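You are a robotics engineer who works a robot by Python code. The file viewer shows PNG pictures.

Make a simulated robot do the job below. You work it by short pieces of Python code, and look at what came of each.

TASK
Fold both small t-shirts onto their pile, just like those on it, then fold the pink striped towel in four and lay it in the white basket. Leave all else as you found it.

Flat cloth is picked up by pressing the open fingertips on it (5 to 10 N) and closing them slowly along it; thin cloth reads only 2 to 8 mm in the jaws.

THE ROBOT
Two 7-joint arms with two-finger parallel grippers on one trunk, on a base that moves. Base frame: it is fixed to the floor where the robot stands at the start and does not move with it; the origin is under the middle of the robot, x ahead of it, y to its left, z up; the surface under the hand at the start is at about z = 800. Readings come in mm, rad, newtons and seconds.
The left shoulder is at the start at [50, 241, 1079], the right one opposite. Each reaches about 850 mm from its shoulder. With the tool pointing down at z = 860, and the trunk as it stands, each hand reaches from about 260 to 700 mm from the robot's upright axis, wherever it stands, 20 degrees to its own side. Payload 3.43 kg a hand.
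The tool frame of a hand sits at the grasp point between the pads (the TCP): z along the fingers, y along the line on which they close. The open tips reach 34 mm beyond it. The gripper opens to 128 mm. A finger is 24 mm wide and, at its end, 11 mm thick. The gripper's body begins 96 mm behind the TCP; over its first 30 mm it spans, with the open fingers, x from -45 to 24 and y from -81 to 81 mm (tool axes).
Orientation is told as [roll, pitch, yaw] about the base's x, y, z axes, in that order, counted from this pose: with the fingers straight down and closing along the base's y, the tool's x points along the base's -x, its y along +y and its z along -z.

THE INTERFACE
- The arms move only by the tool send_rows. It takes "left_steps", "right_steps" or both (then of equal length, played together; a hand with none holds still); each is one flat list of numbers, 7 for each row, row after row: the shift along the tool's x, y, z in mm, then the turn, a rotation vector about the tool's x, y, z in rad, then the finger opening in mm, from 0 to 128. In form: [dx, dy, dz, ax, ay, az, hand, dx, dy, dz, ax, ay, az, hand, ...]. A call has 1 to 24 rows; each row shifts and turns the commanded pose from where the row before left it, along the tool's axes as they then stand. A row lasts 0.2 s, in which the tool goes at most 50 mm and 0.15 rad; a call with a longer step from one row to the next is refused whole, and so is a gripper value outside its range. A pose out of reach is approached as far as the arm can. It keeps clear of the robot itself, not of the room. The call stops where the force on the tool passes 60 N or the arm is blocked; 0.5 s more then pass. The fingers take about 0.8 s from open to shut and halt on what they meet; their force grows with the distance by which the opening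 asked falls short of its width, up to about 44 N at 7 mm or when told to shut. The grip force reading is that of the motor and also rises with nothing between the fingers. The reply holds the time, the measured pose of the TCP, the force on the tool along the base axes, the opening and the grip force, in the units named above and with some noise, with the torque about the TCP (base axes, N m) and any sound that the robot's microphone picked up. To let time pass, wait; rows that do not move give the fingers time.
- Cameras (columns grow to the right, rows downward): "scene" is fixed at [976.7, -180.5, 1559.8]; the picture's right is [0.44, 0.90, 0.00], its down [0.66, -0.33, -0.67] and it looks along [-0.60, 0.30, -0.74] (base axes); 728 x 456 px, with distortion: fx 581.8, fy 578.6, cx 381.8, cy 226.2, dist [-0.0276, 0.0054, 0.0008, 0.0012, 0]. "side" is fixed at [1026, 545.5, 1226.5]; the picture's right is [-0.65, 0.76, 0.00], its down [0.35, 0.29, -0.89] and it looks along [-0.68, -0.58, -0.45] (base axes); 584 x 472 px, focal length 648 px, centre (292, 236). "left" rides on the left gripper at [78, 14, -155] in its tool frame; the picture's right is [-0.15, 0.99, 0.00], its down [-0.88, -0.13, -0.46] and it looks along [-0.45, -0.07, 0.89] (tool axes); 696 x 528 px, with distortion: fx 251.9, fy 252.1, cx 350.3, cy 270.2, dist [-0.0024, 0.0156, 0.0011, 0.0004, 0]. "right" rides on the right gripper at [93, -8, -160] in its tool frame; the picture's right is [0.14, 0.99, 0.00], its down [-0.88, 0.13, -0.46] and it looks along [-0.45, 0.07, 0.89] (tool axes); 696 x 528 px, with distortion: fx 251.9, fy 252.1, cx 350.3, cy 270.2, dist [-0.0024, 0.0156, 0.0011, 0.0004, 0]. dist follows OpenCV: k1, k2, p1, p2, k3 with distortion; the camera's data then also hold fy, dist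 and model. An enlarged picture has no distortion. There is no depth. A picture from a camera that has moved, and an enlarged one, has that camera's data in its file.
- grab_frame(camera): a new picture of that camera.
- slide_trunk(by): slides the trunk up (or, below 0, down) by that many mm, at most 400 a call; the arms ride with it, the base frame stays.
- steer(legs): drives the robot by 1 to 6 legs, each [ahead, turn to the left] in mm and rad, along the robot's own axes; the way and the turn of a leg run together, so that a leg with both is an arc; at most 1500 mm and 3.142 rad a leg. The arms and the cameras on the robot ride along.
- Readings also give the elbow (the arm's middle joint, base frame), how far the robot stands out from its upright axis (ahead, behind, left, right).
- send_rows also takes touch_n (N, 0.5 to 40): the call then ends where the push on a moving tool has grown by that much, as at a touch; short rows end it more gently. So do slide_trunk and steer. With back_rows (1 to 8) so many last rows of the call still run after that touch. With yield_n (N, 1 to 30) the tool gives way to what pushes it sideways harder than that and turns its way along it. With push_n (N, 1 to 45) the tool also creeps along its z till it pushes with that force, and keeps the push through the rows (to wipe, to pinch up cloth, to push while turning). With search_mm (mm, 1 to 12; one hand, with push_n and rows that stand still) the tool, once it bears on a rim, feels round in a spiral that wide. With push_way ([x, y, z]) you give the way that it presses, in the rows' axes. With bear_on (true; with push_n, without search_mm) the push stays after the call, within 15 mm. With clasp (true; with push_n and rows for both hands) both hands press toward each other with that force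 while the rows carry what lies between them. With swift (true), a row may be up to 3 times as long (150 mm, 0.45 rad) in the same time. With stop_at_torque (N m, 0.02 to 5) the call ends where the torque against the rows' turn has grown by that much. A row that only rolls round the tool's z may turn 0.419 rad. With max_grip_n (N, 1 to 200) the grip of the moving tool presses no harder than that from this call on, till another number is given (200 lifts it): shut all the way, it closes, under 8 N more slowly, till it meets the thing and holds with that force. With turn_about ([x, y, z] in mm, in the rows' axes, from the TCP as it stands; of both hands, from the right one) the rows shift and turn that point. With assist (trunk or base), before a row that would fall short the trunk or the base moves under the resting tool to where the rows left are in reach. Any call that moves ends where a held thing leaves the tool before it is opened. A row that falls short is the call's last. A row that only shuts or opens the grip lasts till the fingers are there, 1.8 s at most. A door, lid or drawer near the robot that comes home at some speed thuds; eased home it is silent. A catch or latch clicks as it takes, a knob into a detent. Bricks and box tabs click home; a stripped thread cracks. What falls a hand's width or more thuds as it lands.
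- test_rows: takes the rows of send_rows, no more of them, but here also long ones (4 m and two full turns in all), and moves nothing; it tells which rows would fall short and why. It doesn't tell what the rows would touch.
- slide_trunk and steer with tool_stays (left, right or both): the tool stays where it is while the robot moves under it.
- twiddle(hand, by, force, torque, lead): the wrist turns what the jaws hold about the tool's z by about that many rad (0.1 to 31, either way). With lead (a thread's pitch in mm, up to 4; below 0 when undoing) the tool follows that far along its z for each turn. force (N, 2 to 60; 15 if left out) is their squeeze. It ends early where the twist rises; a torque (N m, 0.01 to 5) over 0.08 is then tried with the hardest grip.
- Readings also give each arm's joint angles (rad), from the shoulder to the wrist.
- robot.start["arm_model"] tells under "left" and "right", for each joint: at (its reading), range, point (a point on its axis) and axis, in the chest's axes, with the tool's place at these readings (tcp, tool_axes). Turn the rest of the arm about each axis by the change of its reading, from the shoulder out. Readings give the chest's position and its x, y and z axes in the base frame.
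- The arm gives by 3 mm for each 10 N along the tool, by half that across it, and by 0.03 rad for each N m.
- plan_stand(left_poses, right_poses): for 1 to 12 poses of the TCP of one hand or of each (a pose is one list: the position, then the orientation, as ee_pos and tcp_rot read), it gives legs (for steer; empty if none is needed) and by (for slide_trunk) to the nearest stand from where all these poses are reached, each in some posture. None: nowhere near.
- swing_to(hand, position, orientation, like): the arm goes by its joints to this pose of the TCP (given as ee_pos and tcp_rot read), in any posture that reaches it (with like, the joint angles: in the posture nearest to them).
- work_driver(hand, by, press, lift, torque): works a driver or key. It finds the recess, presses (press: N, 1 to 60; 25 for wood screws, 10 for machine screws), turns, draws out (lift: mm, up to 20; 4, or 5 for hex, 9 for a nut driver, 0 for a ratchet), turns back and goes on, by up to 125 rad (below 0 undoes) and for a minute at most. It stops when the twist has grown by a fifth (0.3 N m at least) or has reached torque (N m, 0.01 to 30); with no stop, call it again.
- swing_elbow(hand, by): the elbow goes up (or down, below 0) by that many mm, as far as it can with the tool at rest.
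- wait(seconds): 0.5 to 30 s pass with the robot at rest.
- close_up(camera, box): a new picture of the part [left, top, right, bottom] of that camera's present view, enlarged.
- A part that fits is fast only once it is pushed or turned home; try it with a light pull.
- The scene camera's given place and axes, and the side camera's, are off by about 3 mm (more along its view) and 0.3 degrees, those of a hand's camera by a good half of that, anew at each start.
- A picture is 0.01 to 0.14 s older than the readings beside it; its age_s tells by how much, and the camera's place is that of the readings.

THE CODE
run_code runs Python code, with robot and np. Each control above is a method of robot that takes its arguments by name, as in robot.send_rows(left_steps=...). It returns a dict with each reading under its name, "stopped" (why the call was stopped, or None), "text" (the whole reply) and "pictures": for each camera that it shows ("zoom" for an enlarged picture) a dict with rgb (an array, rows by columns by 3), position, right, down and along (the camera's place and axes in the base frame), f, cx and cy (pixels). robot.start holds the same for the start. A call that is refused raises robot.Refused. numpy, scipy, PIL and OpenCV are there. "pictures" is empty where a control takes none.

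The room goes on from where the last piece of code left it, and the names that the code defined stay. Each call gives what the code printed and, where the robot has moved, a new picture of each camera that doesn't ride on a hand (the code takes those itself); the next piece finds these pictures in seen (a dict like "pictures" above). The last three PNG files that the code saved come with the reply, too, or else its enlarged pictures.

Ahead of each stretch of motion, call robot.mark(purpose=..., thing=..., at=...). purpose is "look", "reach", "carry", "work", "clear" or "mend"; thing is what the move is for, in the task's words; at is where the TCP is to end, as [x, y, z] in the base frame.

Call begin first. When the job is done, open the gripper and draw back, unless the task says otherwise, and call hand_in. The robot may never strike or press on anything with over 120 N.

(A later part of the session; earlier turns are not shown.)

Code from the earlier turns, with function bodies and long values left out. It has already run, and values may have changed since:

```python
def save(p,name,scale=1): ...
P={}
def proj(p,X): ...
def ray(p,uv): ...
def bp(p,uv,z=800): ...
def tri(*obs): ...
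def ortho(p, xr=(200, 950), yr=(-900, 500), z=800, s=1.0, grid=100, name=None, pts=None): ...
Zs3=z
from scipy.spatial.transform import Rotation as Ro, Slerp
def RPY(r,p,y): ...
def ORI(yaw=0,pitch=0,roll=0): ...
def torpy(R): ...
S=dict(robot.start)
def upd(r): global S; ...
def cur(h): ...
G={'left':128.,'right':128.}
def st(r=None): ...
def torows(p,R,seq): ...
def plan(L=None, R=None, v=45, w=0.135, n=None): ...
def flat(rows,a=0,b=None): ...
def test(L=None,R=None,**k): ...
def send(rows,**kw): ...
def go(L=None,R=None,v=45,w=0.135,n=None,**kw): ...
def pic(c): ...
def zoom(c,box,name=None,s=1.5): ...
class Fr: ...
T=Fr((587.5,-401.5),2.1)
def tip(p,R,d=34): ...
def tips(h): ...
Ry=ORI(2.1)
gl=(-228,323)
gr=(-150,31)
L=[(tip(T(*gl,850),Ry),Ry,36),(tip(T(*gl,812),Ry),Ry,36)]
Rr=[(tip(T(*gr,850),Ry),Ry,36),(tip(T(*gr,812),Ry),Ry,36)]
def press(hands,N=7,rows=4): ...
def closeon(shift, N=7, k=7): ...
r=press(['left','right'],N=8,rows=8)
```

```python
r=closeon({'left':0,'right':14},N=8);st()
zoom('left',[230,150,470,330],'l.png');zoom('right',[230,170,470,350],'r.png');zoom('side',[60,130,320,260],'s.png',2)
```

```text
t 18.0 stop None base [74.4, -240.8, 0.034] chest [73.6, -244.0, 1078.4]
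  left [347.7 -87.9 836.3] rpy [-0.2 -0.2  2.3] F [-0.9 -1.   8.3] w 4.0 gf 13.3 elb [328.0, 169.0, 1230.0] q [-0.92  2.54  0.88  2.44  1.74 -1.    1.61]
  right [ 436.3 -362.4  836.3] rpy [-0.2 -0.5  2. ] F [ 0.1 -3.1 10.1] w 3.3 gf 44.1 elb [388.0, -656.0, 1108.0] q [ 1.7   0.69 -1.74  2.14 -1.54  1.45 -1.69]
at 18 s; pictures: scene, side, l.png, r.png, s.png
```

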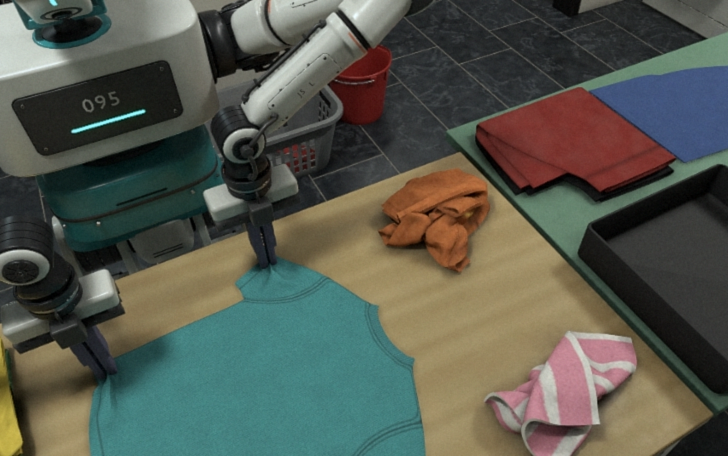

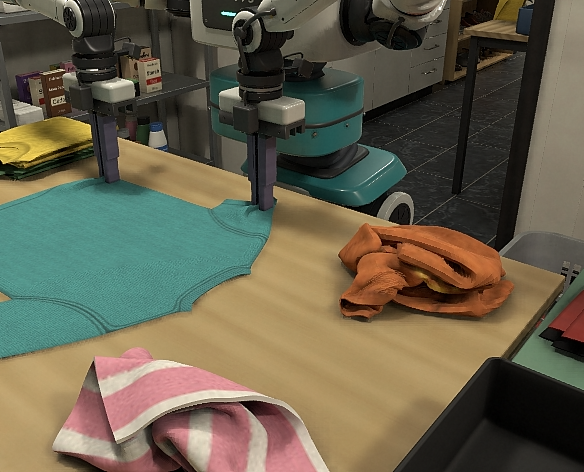

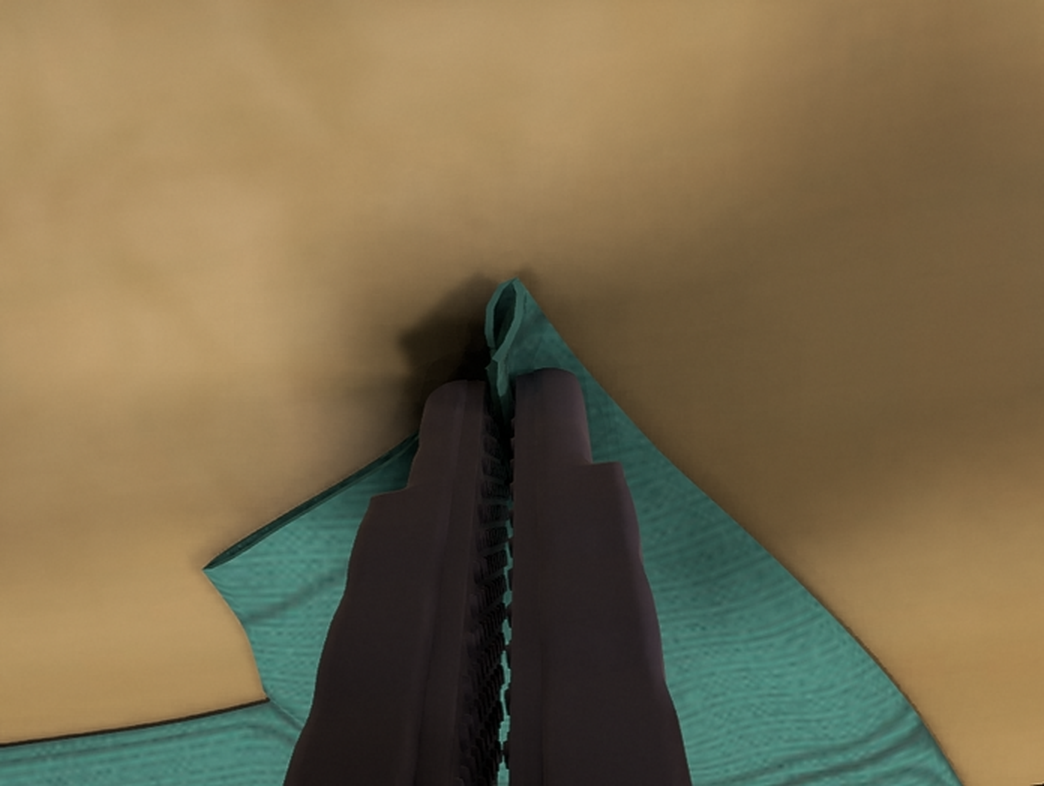

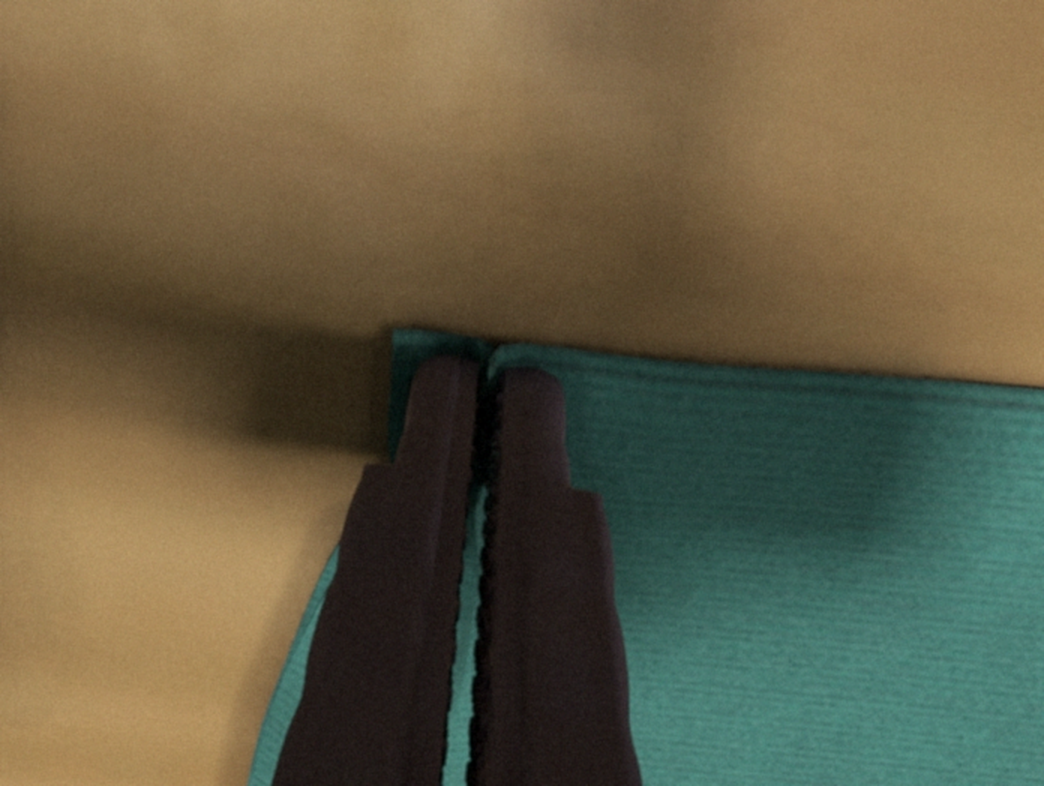

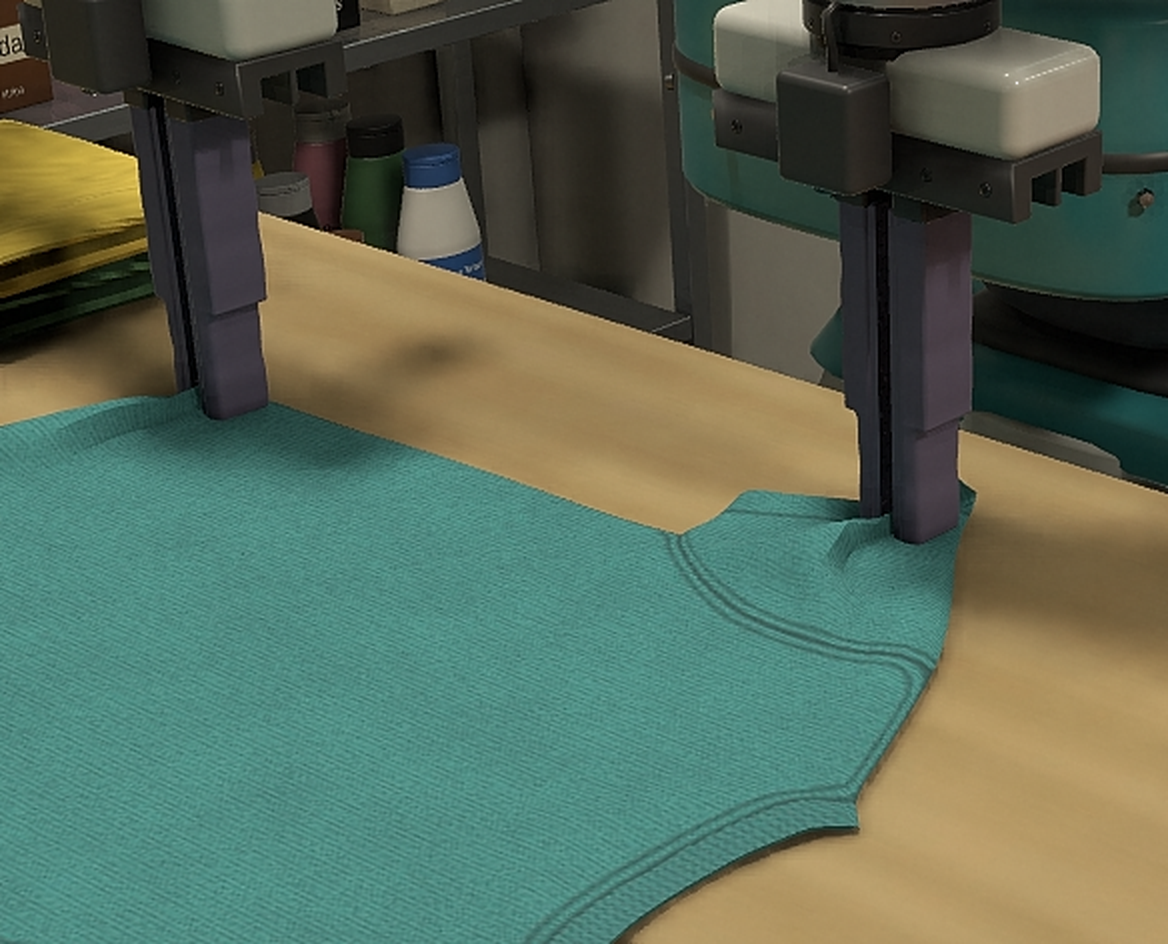

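```python
def arc(F,w0,w1,u0,u1,z0,z1,H,th,yaw,p0,p1):
    out=[]
    for t in th:
        a=t/180;c=(1-np.cos(np.radians(t)))/2
        R=ORI(yaw,p0+(p1-p0)*a)
        out.append((tip(F(w0+(w1-w0)*c,u0+(u1-u0)*c,z0+(z1-z0)*c+H*np.sin(np.radians(t))),R),R,None))
    return out
wl,ul=T.inv(tips('left'));wr,ur=T.inv(tips('right'));print(wl,ul,wr,ur)
th=np.arange(15,181,15)
AL=arc(T,wl,35,ul,ul,803,825,105,th,2.1,0,15);AR=arc(T,wr,-38,ur,ur-4,803,822,42,th,2.1,0,35)
r=test(AL,AR)
if 'every row' in r['text']:
    robot.mark(purpose='work',thing='teal t-shirt',at=list(AL[-1][0]))
    go(AL[:9],AR[:9]);st()
    save(pic('left'),'l.png',1.5);save(pic('right'),'r.png',1.5);zoom('side',[0,90,320,350],'s.png',2)
```

```text
-228.0 322.1 -149.4 44.5
12 rows; left hand would fall short: row 7, 8, 9, 10, 11, 12 (row 7: joint 1, 2 at its end (1 is at the shoulder); short by 12.0 mm and 0.017 rad; another posture of the arm reaches the last pose; with assist the robot looks for a place from which the rows are in reach)
at 18 s; pictures: scene, side
```

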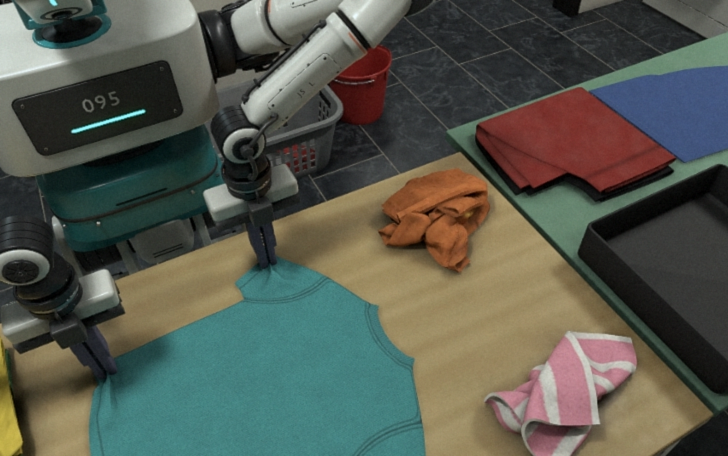

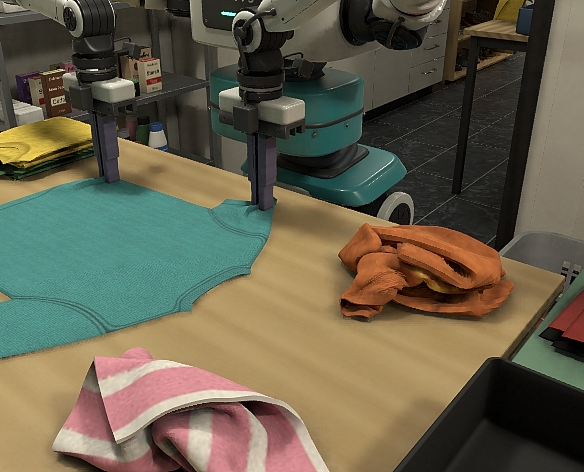

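```python
for pe in (0,-10,-20,-30):
    AL=arc(T,wl,35,ul,ul,803,825,105,th,2.1,0,pe);print(pe);test(AL,AR)
AM=robot.start['arm_model']
def fk(h,q,full=False):
    m=AM[h];R=np.eye(3);t=np.zeros(3);ax=[];pt=[]
    for i in range(7):
        a=np.array(m['axis'][i]);p=np.array(m['point'][i]);Ri=Ro.from_rotvec(a/np.linalg.norm(a)*(q[i]-m['at'][i])).as_matrix()
        ax.append(R@a);pt.append(R@p+t)
        t=R@(p-Ri@p)+t;R=R@Ri
    p=R@np.array(m['tcp'])+t;Q=R@np.array(m['tool_axes']).T
    return (p,Q,np.array(ax),np.array(pt)) if full else (p,Q)
def chest(): return np.array(S['chest position'],float),np.array(S['chest axes'],float).T
def stand(x,y,deg,z=1078.5): return np.array([x,y,z],float),Ro.from_euler('z',deg,degrees=True).as_matrix()
def ik(h,p,R,q0,C=None,it=80):
    c,A=C or chest();p=A.T@(np.array(p)-c);R=A.T@R;q=np.array(q0,float);rg=np.array(AM[h]['range'])
    for _ in range(it):
        a,Q,ax,pt=fk(h,q,True);e=np.r_[(p-a)/300,Ro.from_matrix(R@Q.T).as_rotvec()]
        if np.linalg.norm(e)<1e-3:break
        J=np.vstack([np.cross(ax,a-pt).T/300,ax.T]);act=np.ones(7)
        for _2 in range(3):
            Ja=J*act;d=Ja.T@np.linalg.solve(Ja@Ja.T+2e-3*np.eye(6),e)
            bad=((q<=rg[:,0]+.021)&(d<0))|((q>=rg[:,1]-.021)&(d>0))
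            if not bad.any():break
            act[bad]=0
        q=np.clip(q+d*min(1,.3/np.abs(d).max()),rg[:,0]+.02,rg[:,1]-.02)
    return q,np.linalg.norm(e[:3])*300,np.linalg.norm(e[3:])
c,A=chest();print(A@fk('left',S['left_joint angles'])[0]+c,S['left_ee_pos'])
qL=[1.7,.7,1.74,2.14,1.54,1.45,1.69]
for sg in ([1,1,1,1,1,1,1],[1,1,-1,1,-1,1,-1],[1,1,-1,1,1,-1,1]):
    print(ik('left',*cur('left'),np.array(qL)*sg))
```

```text
0
12 rows; left hand would fall short: row 8, 9, 10, 11, 12 (row 8: joint 1, 2 at its end (1 is at the shoulder); short by 5.0 mm and 0.0 rad; another posture of the arm reaches the last pose; with assist the robot looks for a place from which the rows are in reach)
-10
12 rows; left hand would fall short: row 10, 11, 12 (row 10: joint 1, 2 at its end (1 is at the shoulder); short by 25.0 mm and 0.017 rad; another posture of the arm reaches the last pose; with assist the robot looks for a place from which the rows are in reach)
-20
12 rows; left hand would fall short: row 12 (row 12: joint 1, 2 at its end (1 is at the shoulder); short by 19.0 mm and 0.017 rad; another posture of the arm reaches the last pose; with assist the robot looks for a place from which the rows are in reach)
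-30
12 rows; every row is in reach
[347.59955036 -87.65703553 835.91334248] [347.7, -87.9, 836.3]
(array([ 2.4735543 , -0.38143   ,  2.54563   ,  2.49327   ,  1.33488886,
        0.93892715,  1.57567458]), np.float64(110.75793981800763), np.float64(0.27862006724118854))
(array([ 1.71611679,  0.78603171, -1.7438516 ,  2.44399539, -1.56173506,
        1.44446657, -1.48457447]), np.float64(0.050410210264851624), np.float64(0.00011761213274981053))
(array([ 1.70611593,  0.7868381 , -1.7340329 ,  2.44386469,  1.57751128,
       -1.45166017,  1.65732148]), np.float64(0.10743724182142181), np.float64(9.447892344309998e-05))
at 18 s; pictures: scene, side
```

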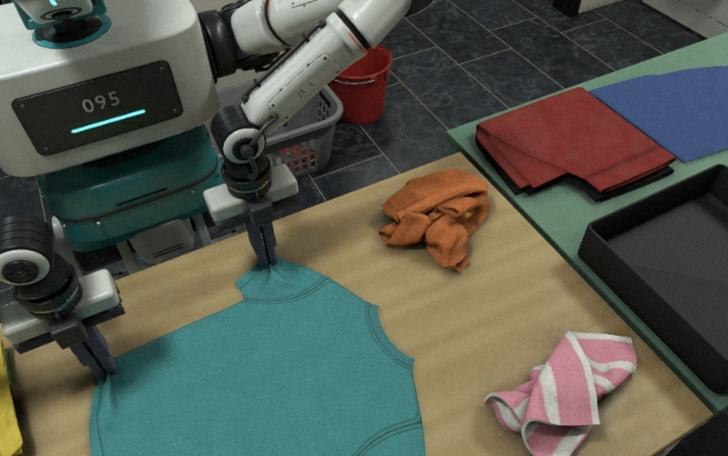

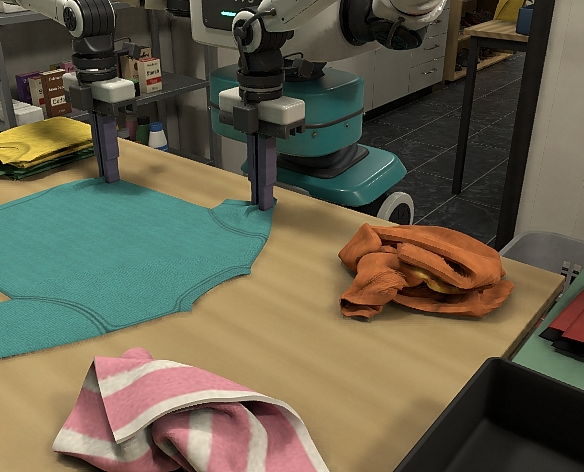

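```python
q0=S['left_joint angles']
for bx,zc in((74,1078),(74,980),(125,1078),(125,1000)):
  for pe,ro in((0,0),(0,-20),(15,-20),(0,-30)):
    R=ORI(2.1,pe,ro);q,e,ea=ik('left',tip(T(35,ul,825),R),R,q0,stand(bx,-242,1.9,zc));print(bx,zc,pe,ro,round(e,1),round(ea,3),R[:,2].round(2))
for zz in (860,880,900,920):
    print('belly',zz,[bp(Zs3,(u/1.6,v/1.6),zz).round()[:2] for u,v in [(287,305),(625,382),(730,335),(600,465)]])
```

```text
74 1078 0 0 41.6 0.102 [ 0.  0. -1.]
74 1078 0 -20 8.0 0.018 [ 0.01 -0.34 -0.94]
74 1078 15 -20 43.6 0.108 [-0.23 -0.35 -0.91]
74 1078 0 -30 0.2 0.001 [ 0.02 -0.5  -0.87]
74 980 0 0 33.1 0.087 [ 0.  0. -1.]
74 980 0 -20 0.0 0.0 [ 0.01 -0.34 -0.94]
74 980 15 -20 31.6 0.083 [-0.23 -0.35 -0.91]
74 980 0 -30 0.1 0.0 [ 0.02 -0.5  -0.87]
125 1078 0 0 19.8 0.049 [ 0.  0. -1.]
125 1078 0 -20 0.0 0.0 [ 0.01 -0.34 -0.94]
125 1078 15 -20 16.2 0.04 [-0.23 -0.35 -0.91]
125 1078 0 -30 0.1 0.001 [ 0.02 -0.5  -0.87]
125 1000 0 0 11.7 0.031 [ 0.  0. -1.]
125 1000 0 -20 0.0 0.0 [ 0.01 -0.34 -0.94]
125 1000 15 -20 4.7 0.012 [-0.23 -0.35 -0.91]
125 1000 0 -30 0.0 0.0 [ 0.02 -0.5  -0.87]
belly 860 [array([  38., -186.]), array([33., 87.]), array([-107.,   97.]), array([175., 143.])]
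belly 880 [array([  92., -146.]), array([ 87., 112.]), array([-45., 121.]), array([221., 165.])]
belly 900 [array([ 146., -106.]), array([142., 137.]), array([ 17., 146.]), array([268., 187.])]
belly 920 [array([200., -66.]), array([196., 162.]), array([ 79., 170.]), array([314., 209.])]
at 18 s; pictures: none, as the robot has not moved
```

```python
def arc(F,w0,w1,u0,u1,z0,z1,H,th,yaw,p0,p1,r0=0,r1=0):
    out=[]
    for t in th:
        a=t/180;c=(1-np.cos(np.radians(t)))/2
        R=ORI(yaw,p0+(p1-p0)*a,r0+(r1-r0)*a)
        out.append((tip(F(w0+(w1-w0)*c,u0+(u1-u0)*c,z0+(z1-z0)*c+H*np.sin(np.radians(t))),R),R,None))
    return out
AL=arc(T,wl,30,ul,ul,803,828,105,th,2.1,0,0,0,-32);AR=arc(T,wr,-40,ur,ur-4,803,822,42,th,2.1,0,35)
r=test(AL,AR)
if 'every row' in r['text']:
    robot.mark(purpose='work',thing='teal t-shirt',at=list(AL[-1][0]))
    go(AL[:10],AR[:10],v=30);st()
    save(pic('left'),'l.png',1.5);save(pic('right'),'r.png',1.5);zoom('side',[0,90,320,350],'s.png',2)
```

```text
12 rows; every row is in reach
t 21.9 stop None base [74.5, -240.8, 0.034] chest [74.2, -243.8, 1077.8]
  left [588.2 -64.1 905.3] rpy [-26.5   0.2   1.7] F [-1.9  0.9  0.7] w 4.0 gf 13.0 elb [336.0, 199.0, 1169.0] q [-1.14  2.41  1.05  1.5   2.31 -1.11  0.52]
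  right [ 554.8 -360.6  867. ] rpy [ 0.2 29.9  2.1] F [ 0.8 -0.8  0.1] w 3.3 gf 44.1 elb [437.0, -543.0, 1088.0] q [ 1.61  0.29 -1.68  1.   -1.14  1.91 -2.4 ]
at 22 s; pictures: scene, side, l.png, r.png, s.png
```

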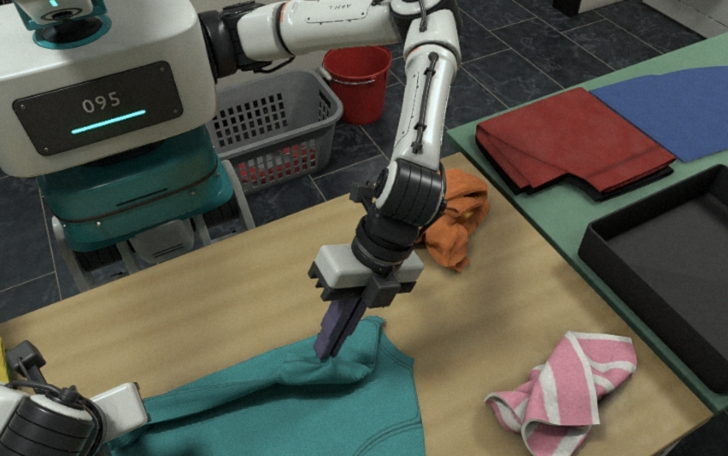

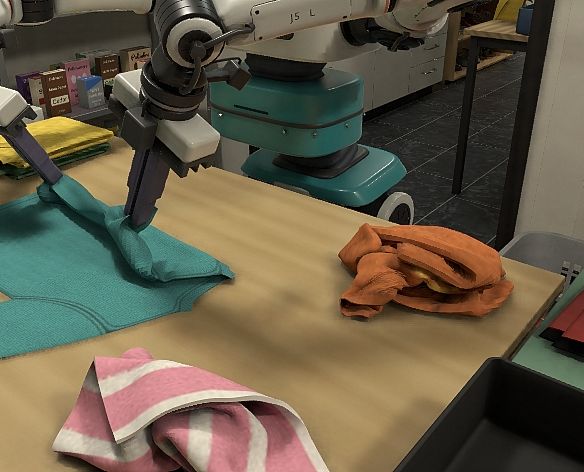

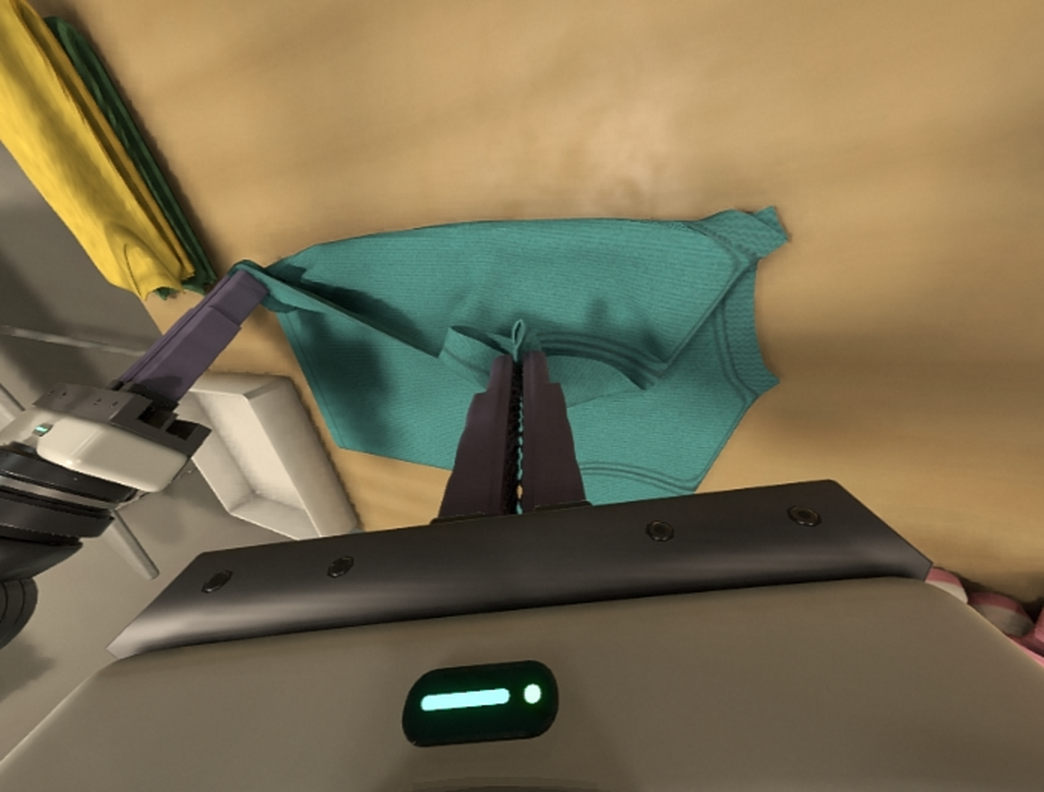

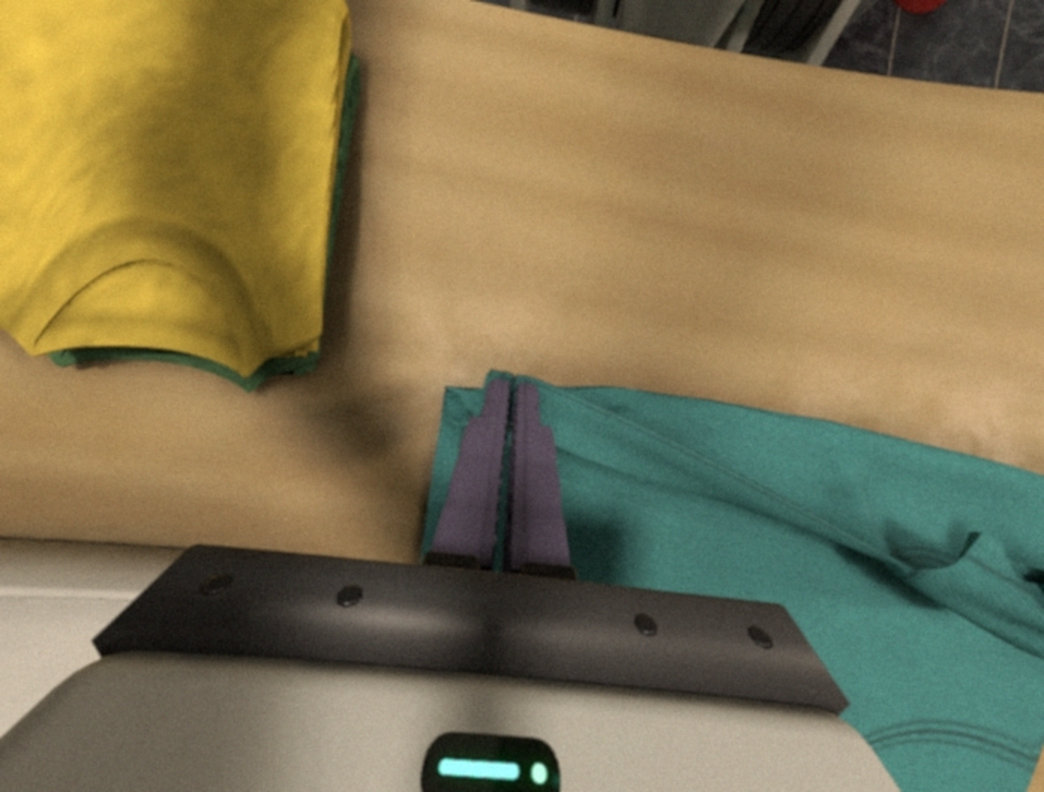

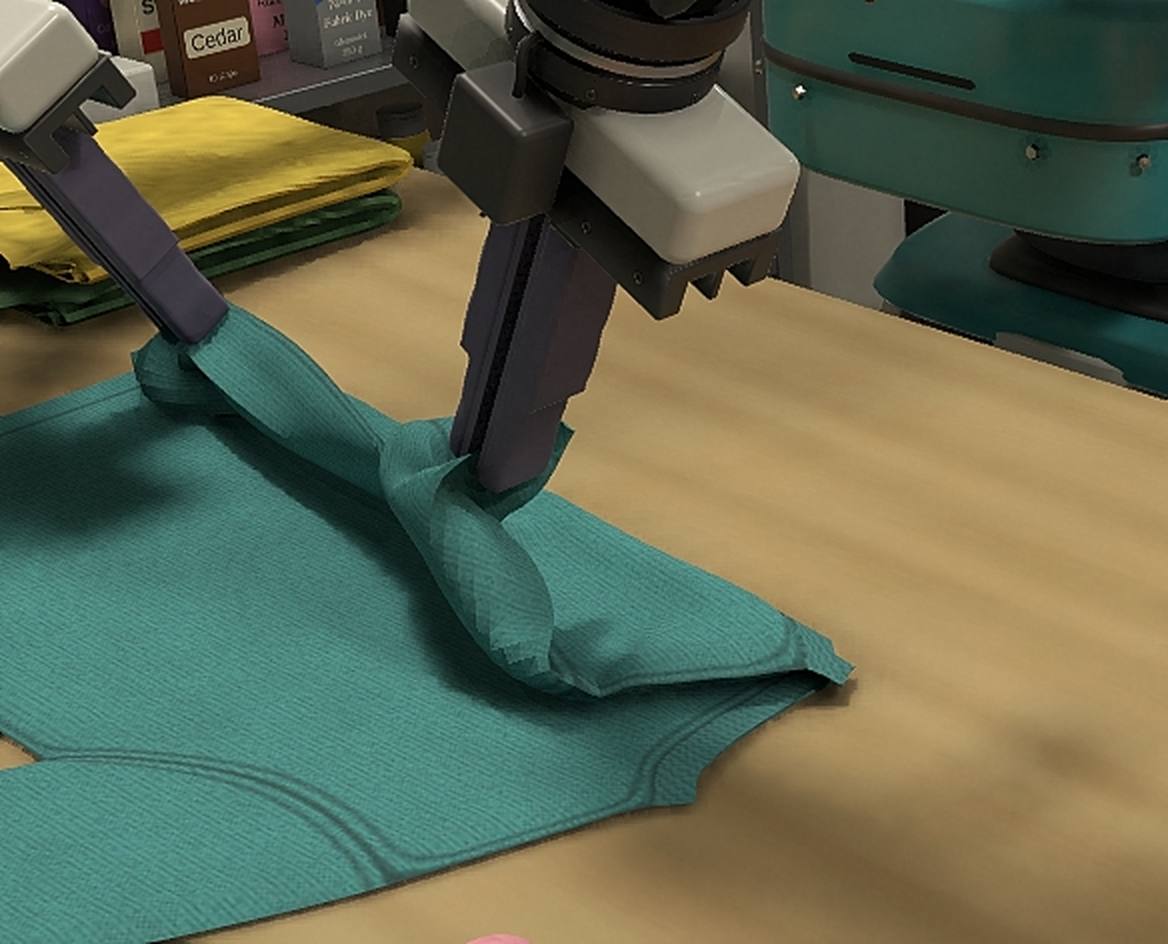

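```python
def lines(F,ws=(-87,87),us=(0,448)):
    return [F(w,u,0) for w in ws for u in np.arange(us[0],us[1]+1,32)]
ortho(P['left'],name='a.png',xr=(350,850),yr=(-500,150),z=808,s=1.8,grid=50,pts=lines(T))
ortho(P['right'],name='b.png',xr=(350,850),yr=(-500,150),z=808,s=1.8,grid=50,pts=lines(T))
ortho(pic('scene'),name='c.png',xr=(350,850),yr=(-500,150),z=808,s=1.8,grid=50,pts=lines(T))
print(T.inv(tips('left')),tips('left'),T.inv(tips('right')),tips('right'))
```

```text
[ 12.8 322. ] [588.53387223 -79.28238183 874.87987818] [-48.1  42.2] [ 537.85380507 -361.09120271  837.52823051]
at 22 s; pictures: a.png, b.png, c.png
```

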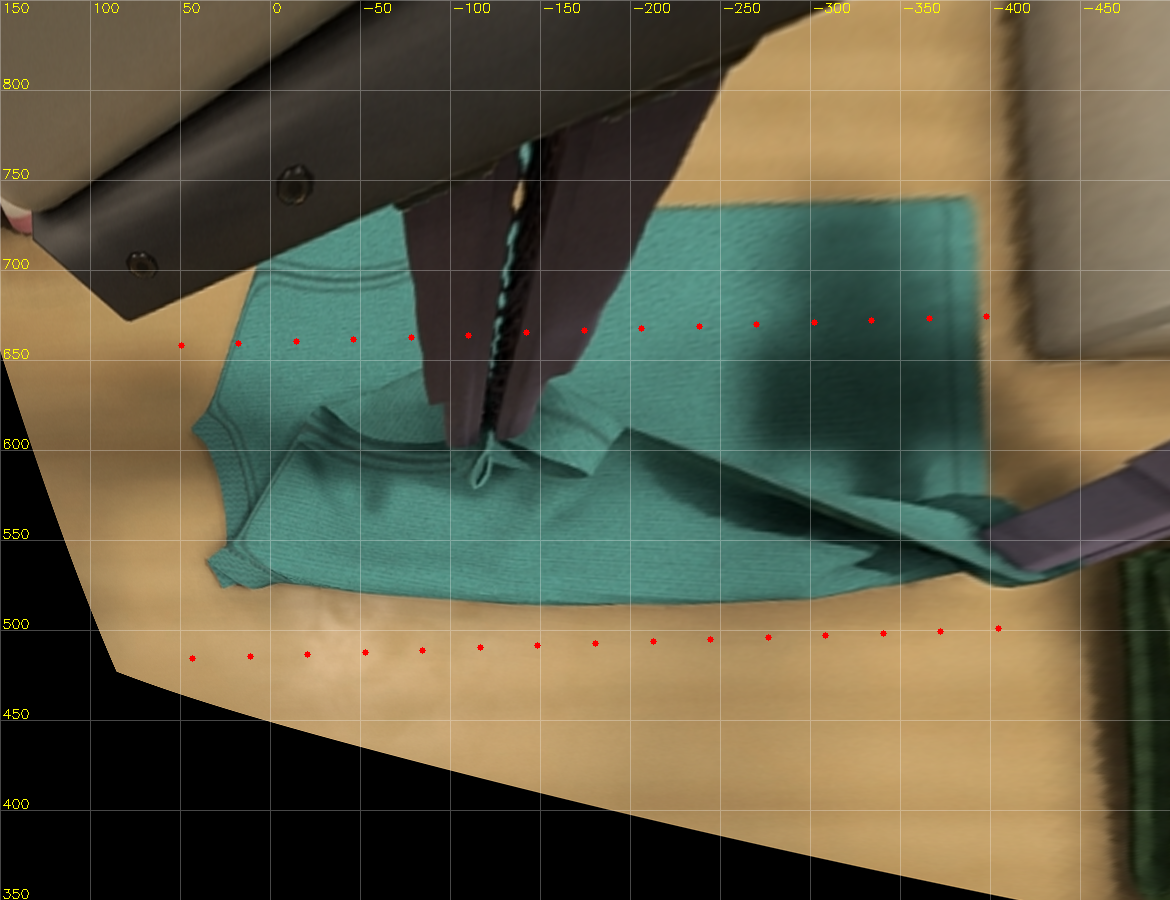

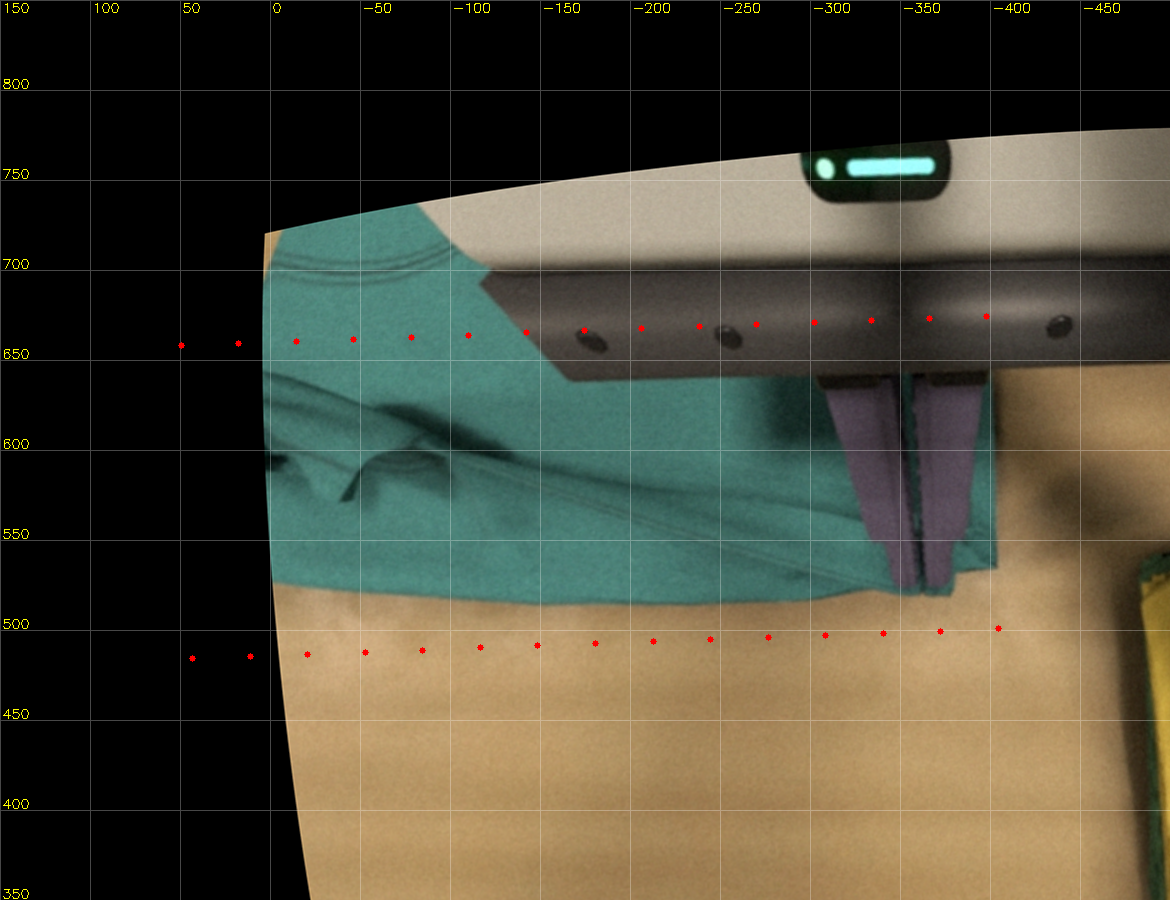

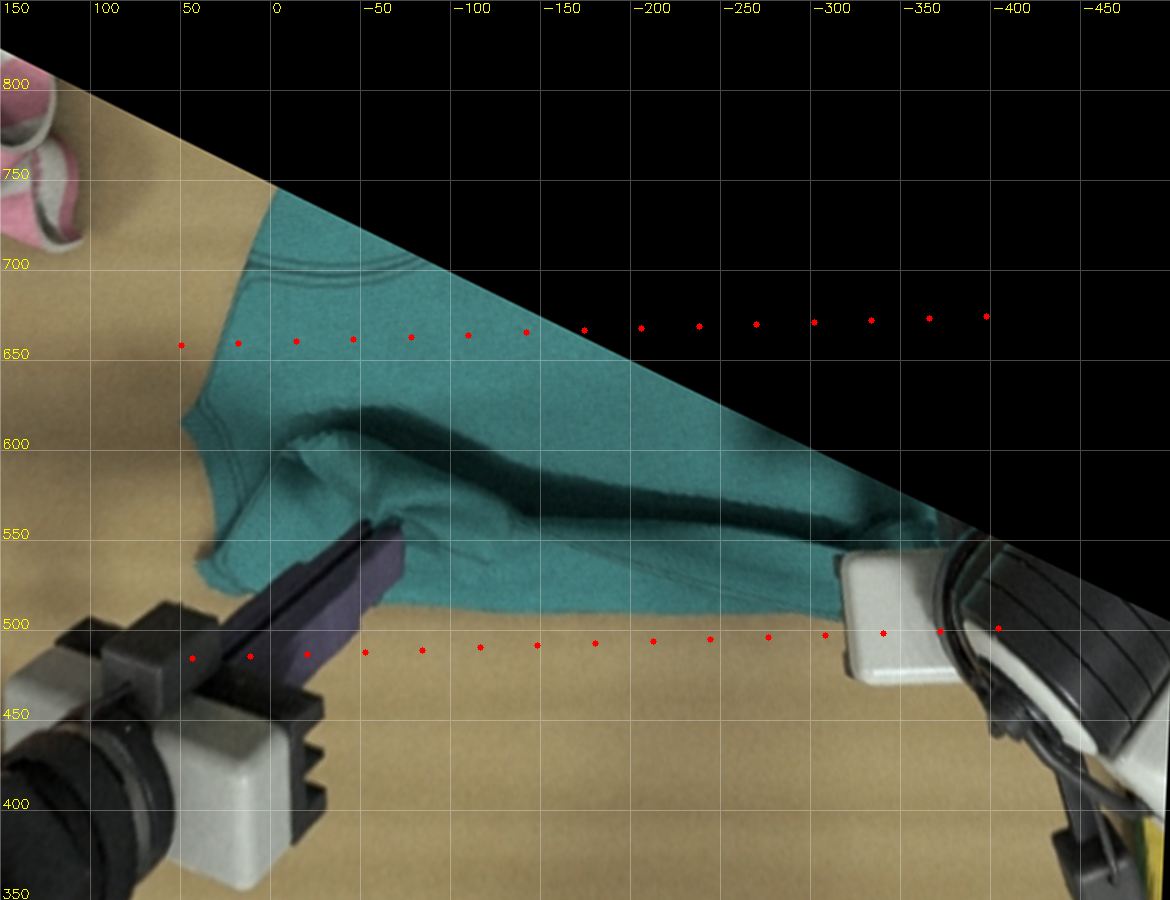

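```python
R1=ORI(2.1)
BL=AL[8::-1]+[(tip(T(wl-2,ul,805),R1),R1,None)];BR=AR[8::-1]+[(tip(T(wr-2,ur-8,805),R1),R1,None)]
r=test(BL,BR)
if 'every row' in r['text']:
    robot.mark(purpose='mend',thing='teal t-shirt',at=list(BL[-1][0]))
    go(BL,BR,v=40);st()
    ortho(pic('scene'),name='c.png',xr=(250,850),yr=(-500,150),z=806,s=1.5,grid=50,pts=lines(T))
    zoom('side',[0,90,320,350],'s.png',2)
```

```text
10 rows; every row is in reach
t 24.4 stop None base [74.4, -240.8, 0.034] chest [74.1, -243.6, 1078.8]
  left [346.3 -88.8 839.5] rpy [ 0.  -0.2  2.3] F [-1.6 -1.3  1.8] w 4.0 gf 13.7 elb [328.9, 171.0, 1225.0] q [-0.93  2.53  0.92  2.45  1.74 -1.03  1.62]
  right [ 435.1 -371.3  839.3] rpy [ 0.2 -0.4  2. ] F [-1.   0.7  0.6] w 3.3 gf 43.8 elb [381.0, -667.0, 1110.0] q [ 1.71  0.73 -1.74  2.17 -1.53  1.45 -1.72]
at 24 s; pictures: scene, side, c.png, s.png
```

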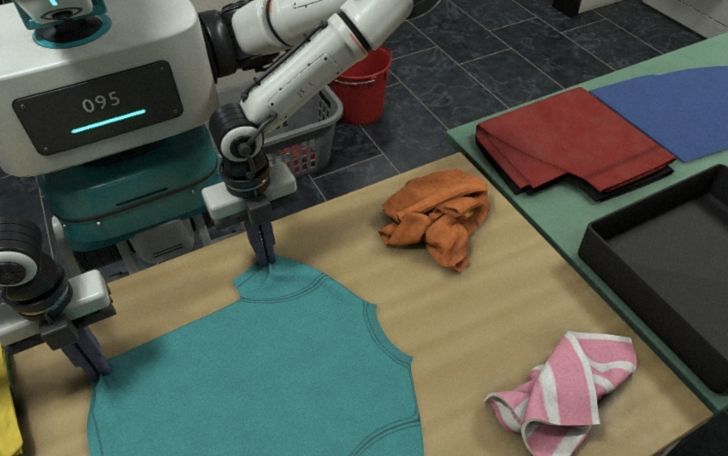

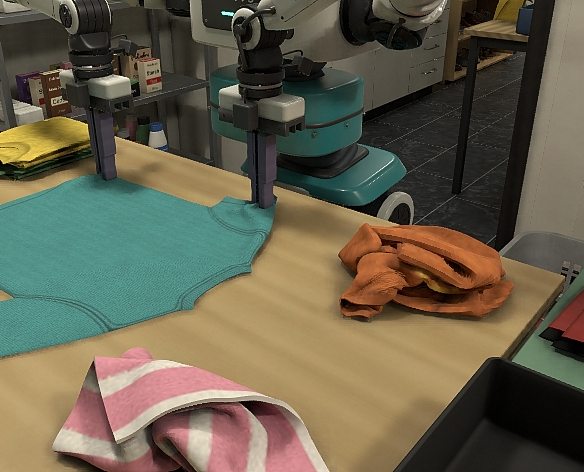

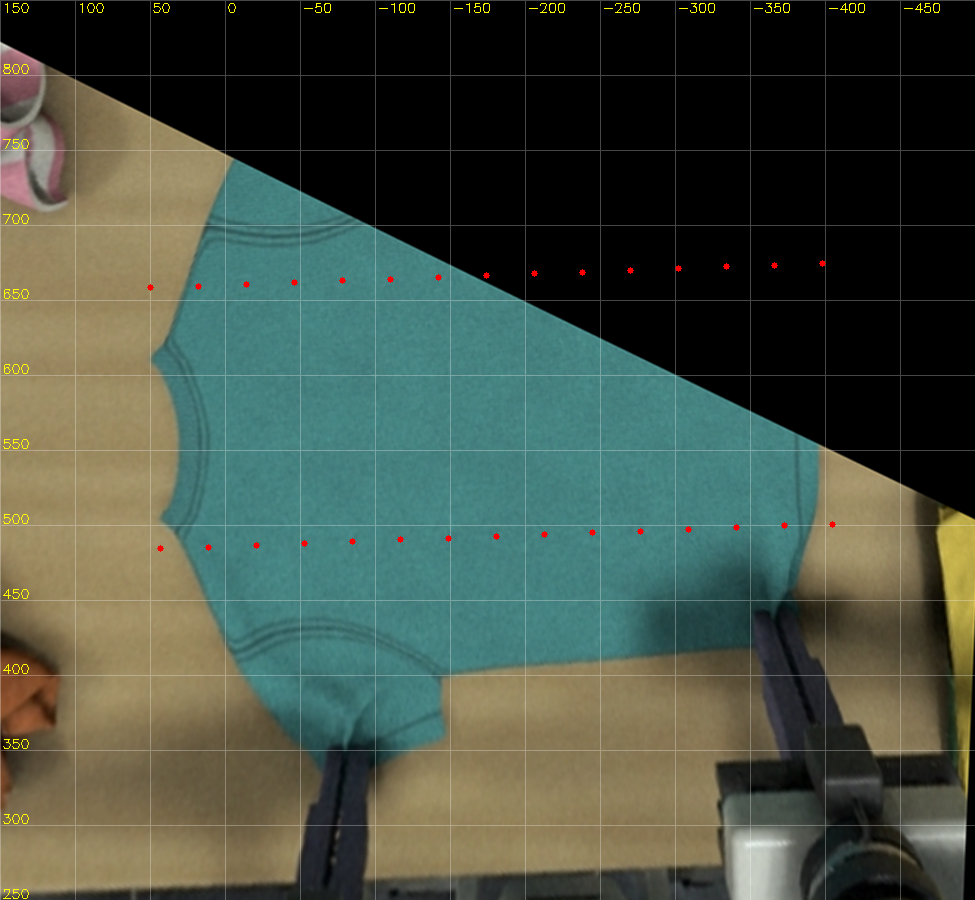

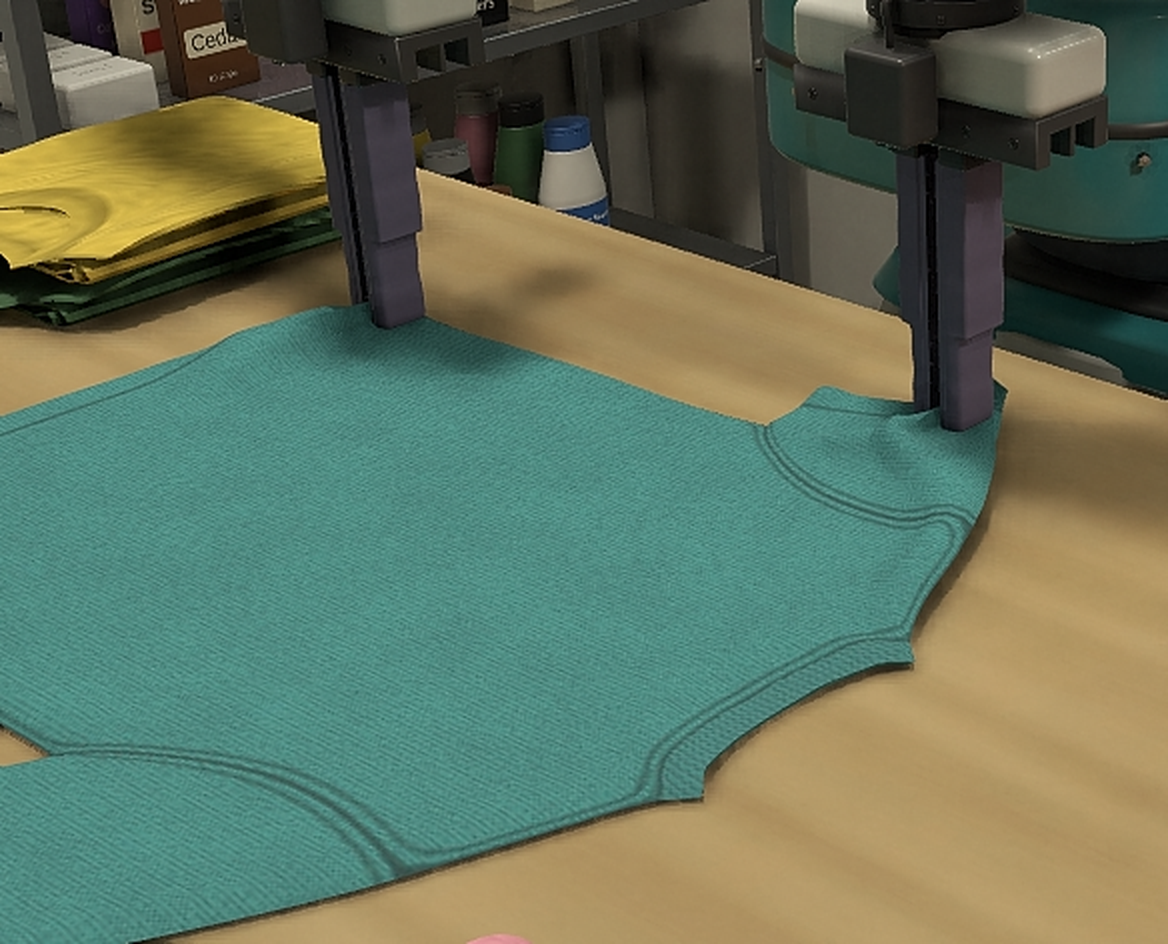

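```python
robot.mark(purpose='mend',thing='teal t-shirt',at=[400,-80,980])
pl,_=cur('left');pr,_=cur('right')
L=[(pl,None,40),(pl+[0,0,25],None,40),(pl+[60,10,140],None,32)]
Rr=[(pr+[0,-5,0],None,40),(pr+[0,-5,25],None,40),(pr+[10,-10,90],ORI(-88),32)]
r=test(L,Rr)
if 'every row' in r['text']:
    go(L,Rr,n=[3,1,4],w=.149);st()
    ortho(pic('scene'),name='c.png',xr=(250,850),yr=(-500,150),z=806,s=1.5,grid=50,pts=lines(T))
    zoom('side',[0,90,320,350],'s.png',2)
    print(ik('left',[370,-85,960],ORI(92),[1.7,.78,-1.74,2.4,-1.56,1.44,0.1]))
```

```text
14 rows; every row is in reach
t 28.0 stop None base [74.4, -240.9, 0.034] chest [74.3, -243.8, 1078.3]
  left [406.1 -79.2 979.1] rpy [ 0.3 -0.2  2.3] F [-2.   0.  -1.1] w 32.3 gf 0.0 elb [282.0, 190.0, 1259.0] q [-0.72  2.44  1.12  2.14  2.18 -1.39  1.24]
  right [ 445.4 -381.9  928.5] rpy [ -0.1   0.1 -87.9] F [-1.5 -0.2 -2.6] w 32.3 gf 0.2 elb [363.0, -671.0, 1167.0] q [ 1.96  0.74 -1.71  2.09 -1.26  1.54 -0.26]
(array([ 1.95663693,  0.78683658, -1.51391376,  2.27840836, -1.14847645,
        1.64055109, -0.0532333 ]), np.float64(0.060344209987874826), np.float64(0.0001286128928696726))
at 28 s; pictures: scene, side, c.png, s.png
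```

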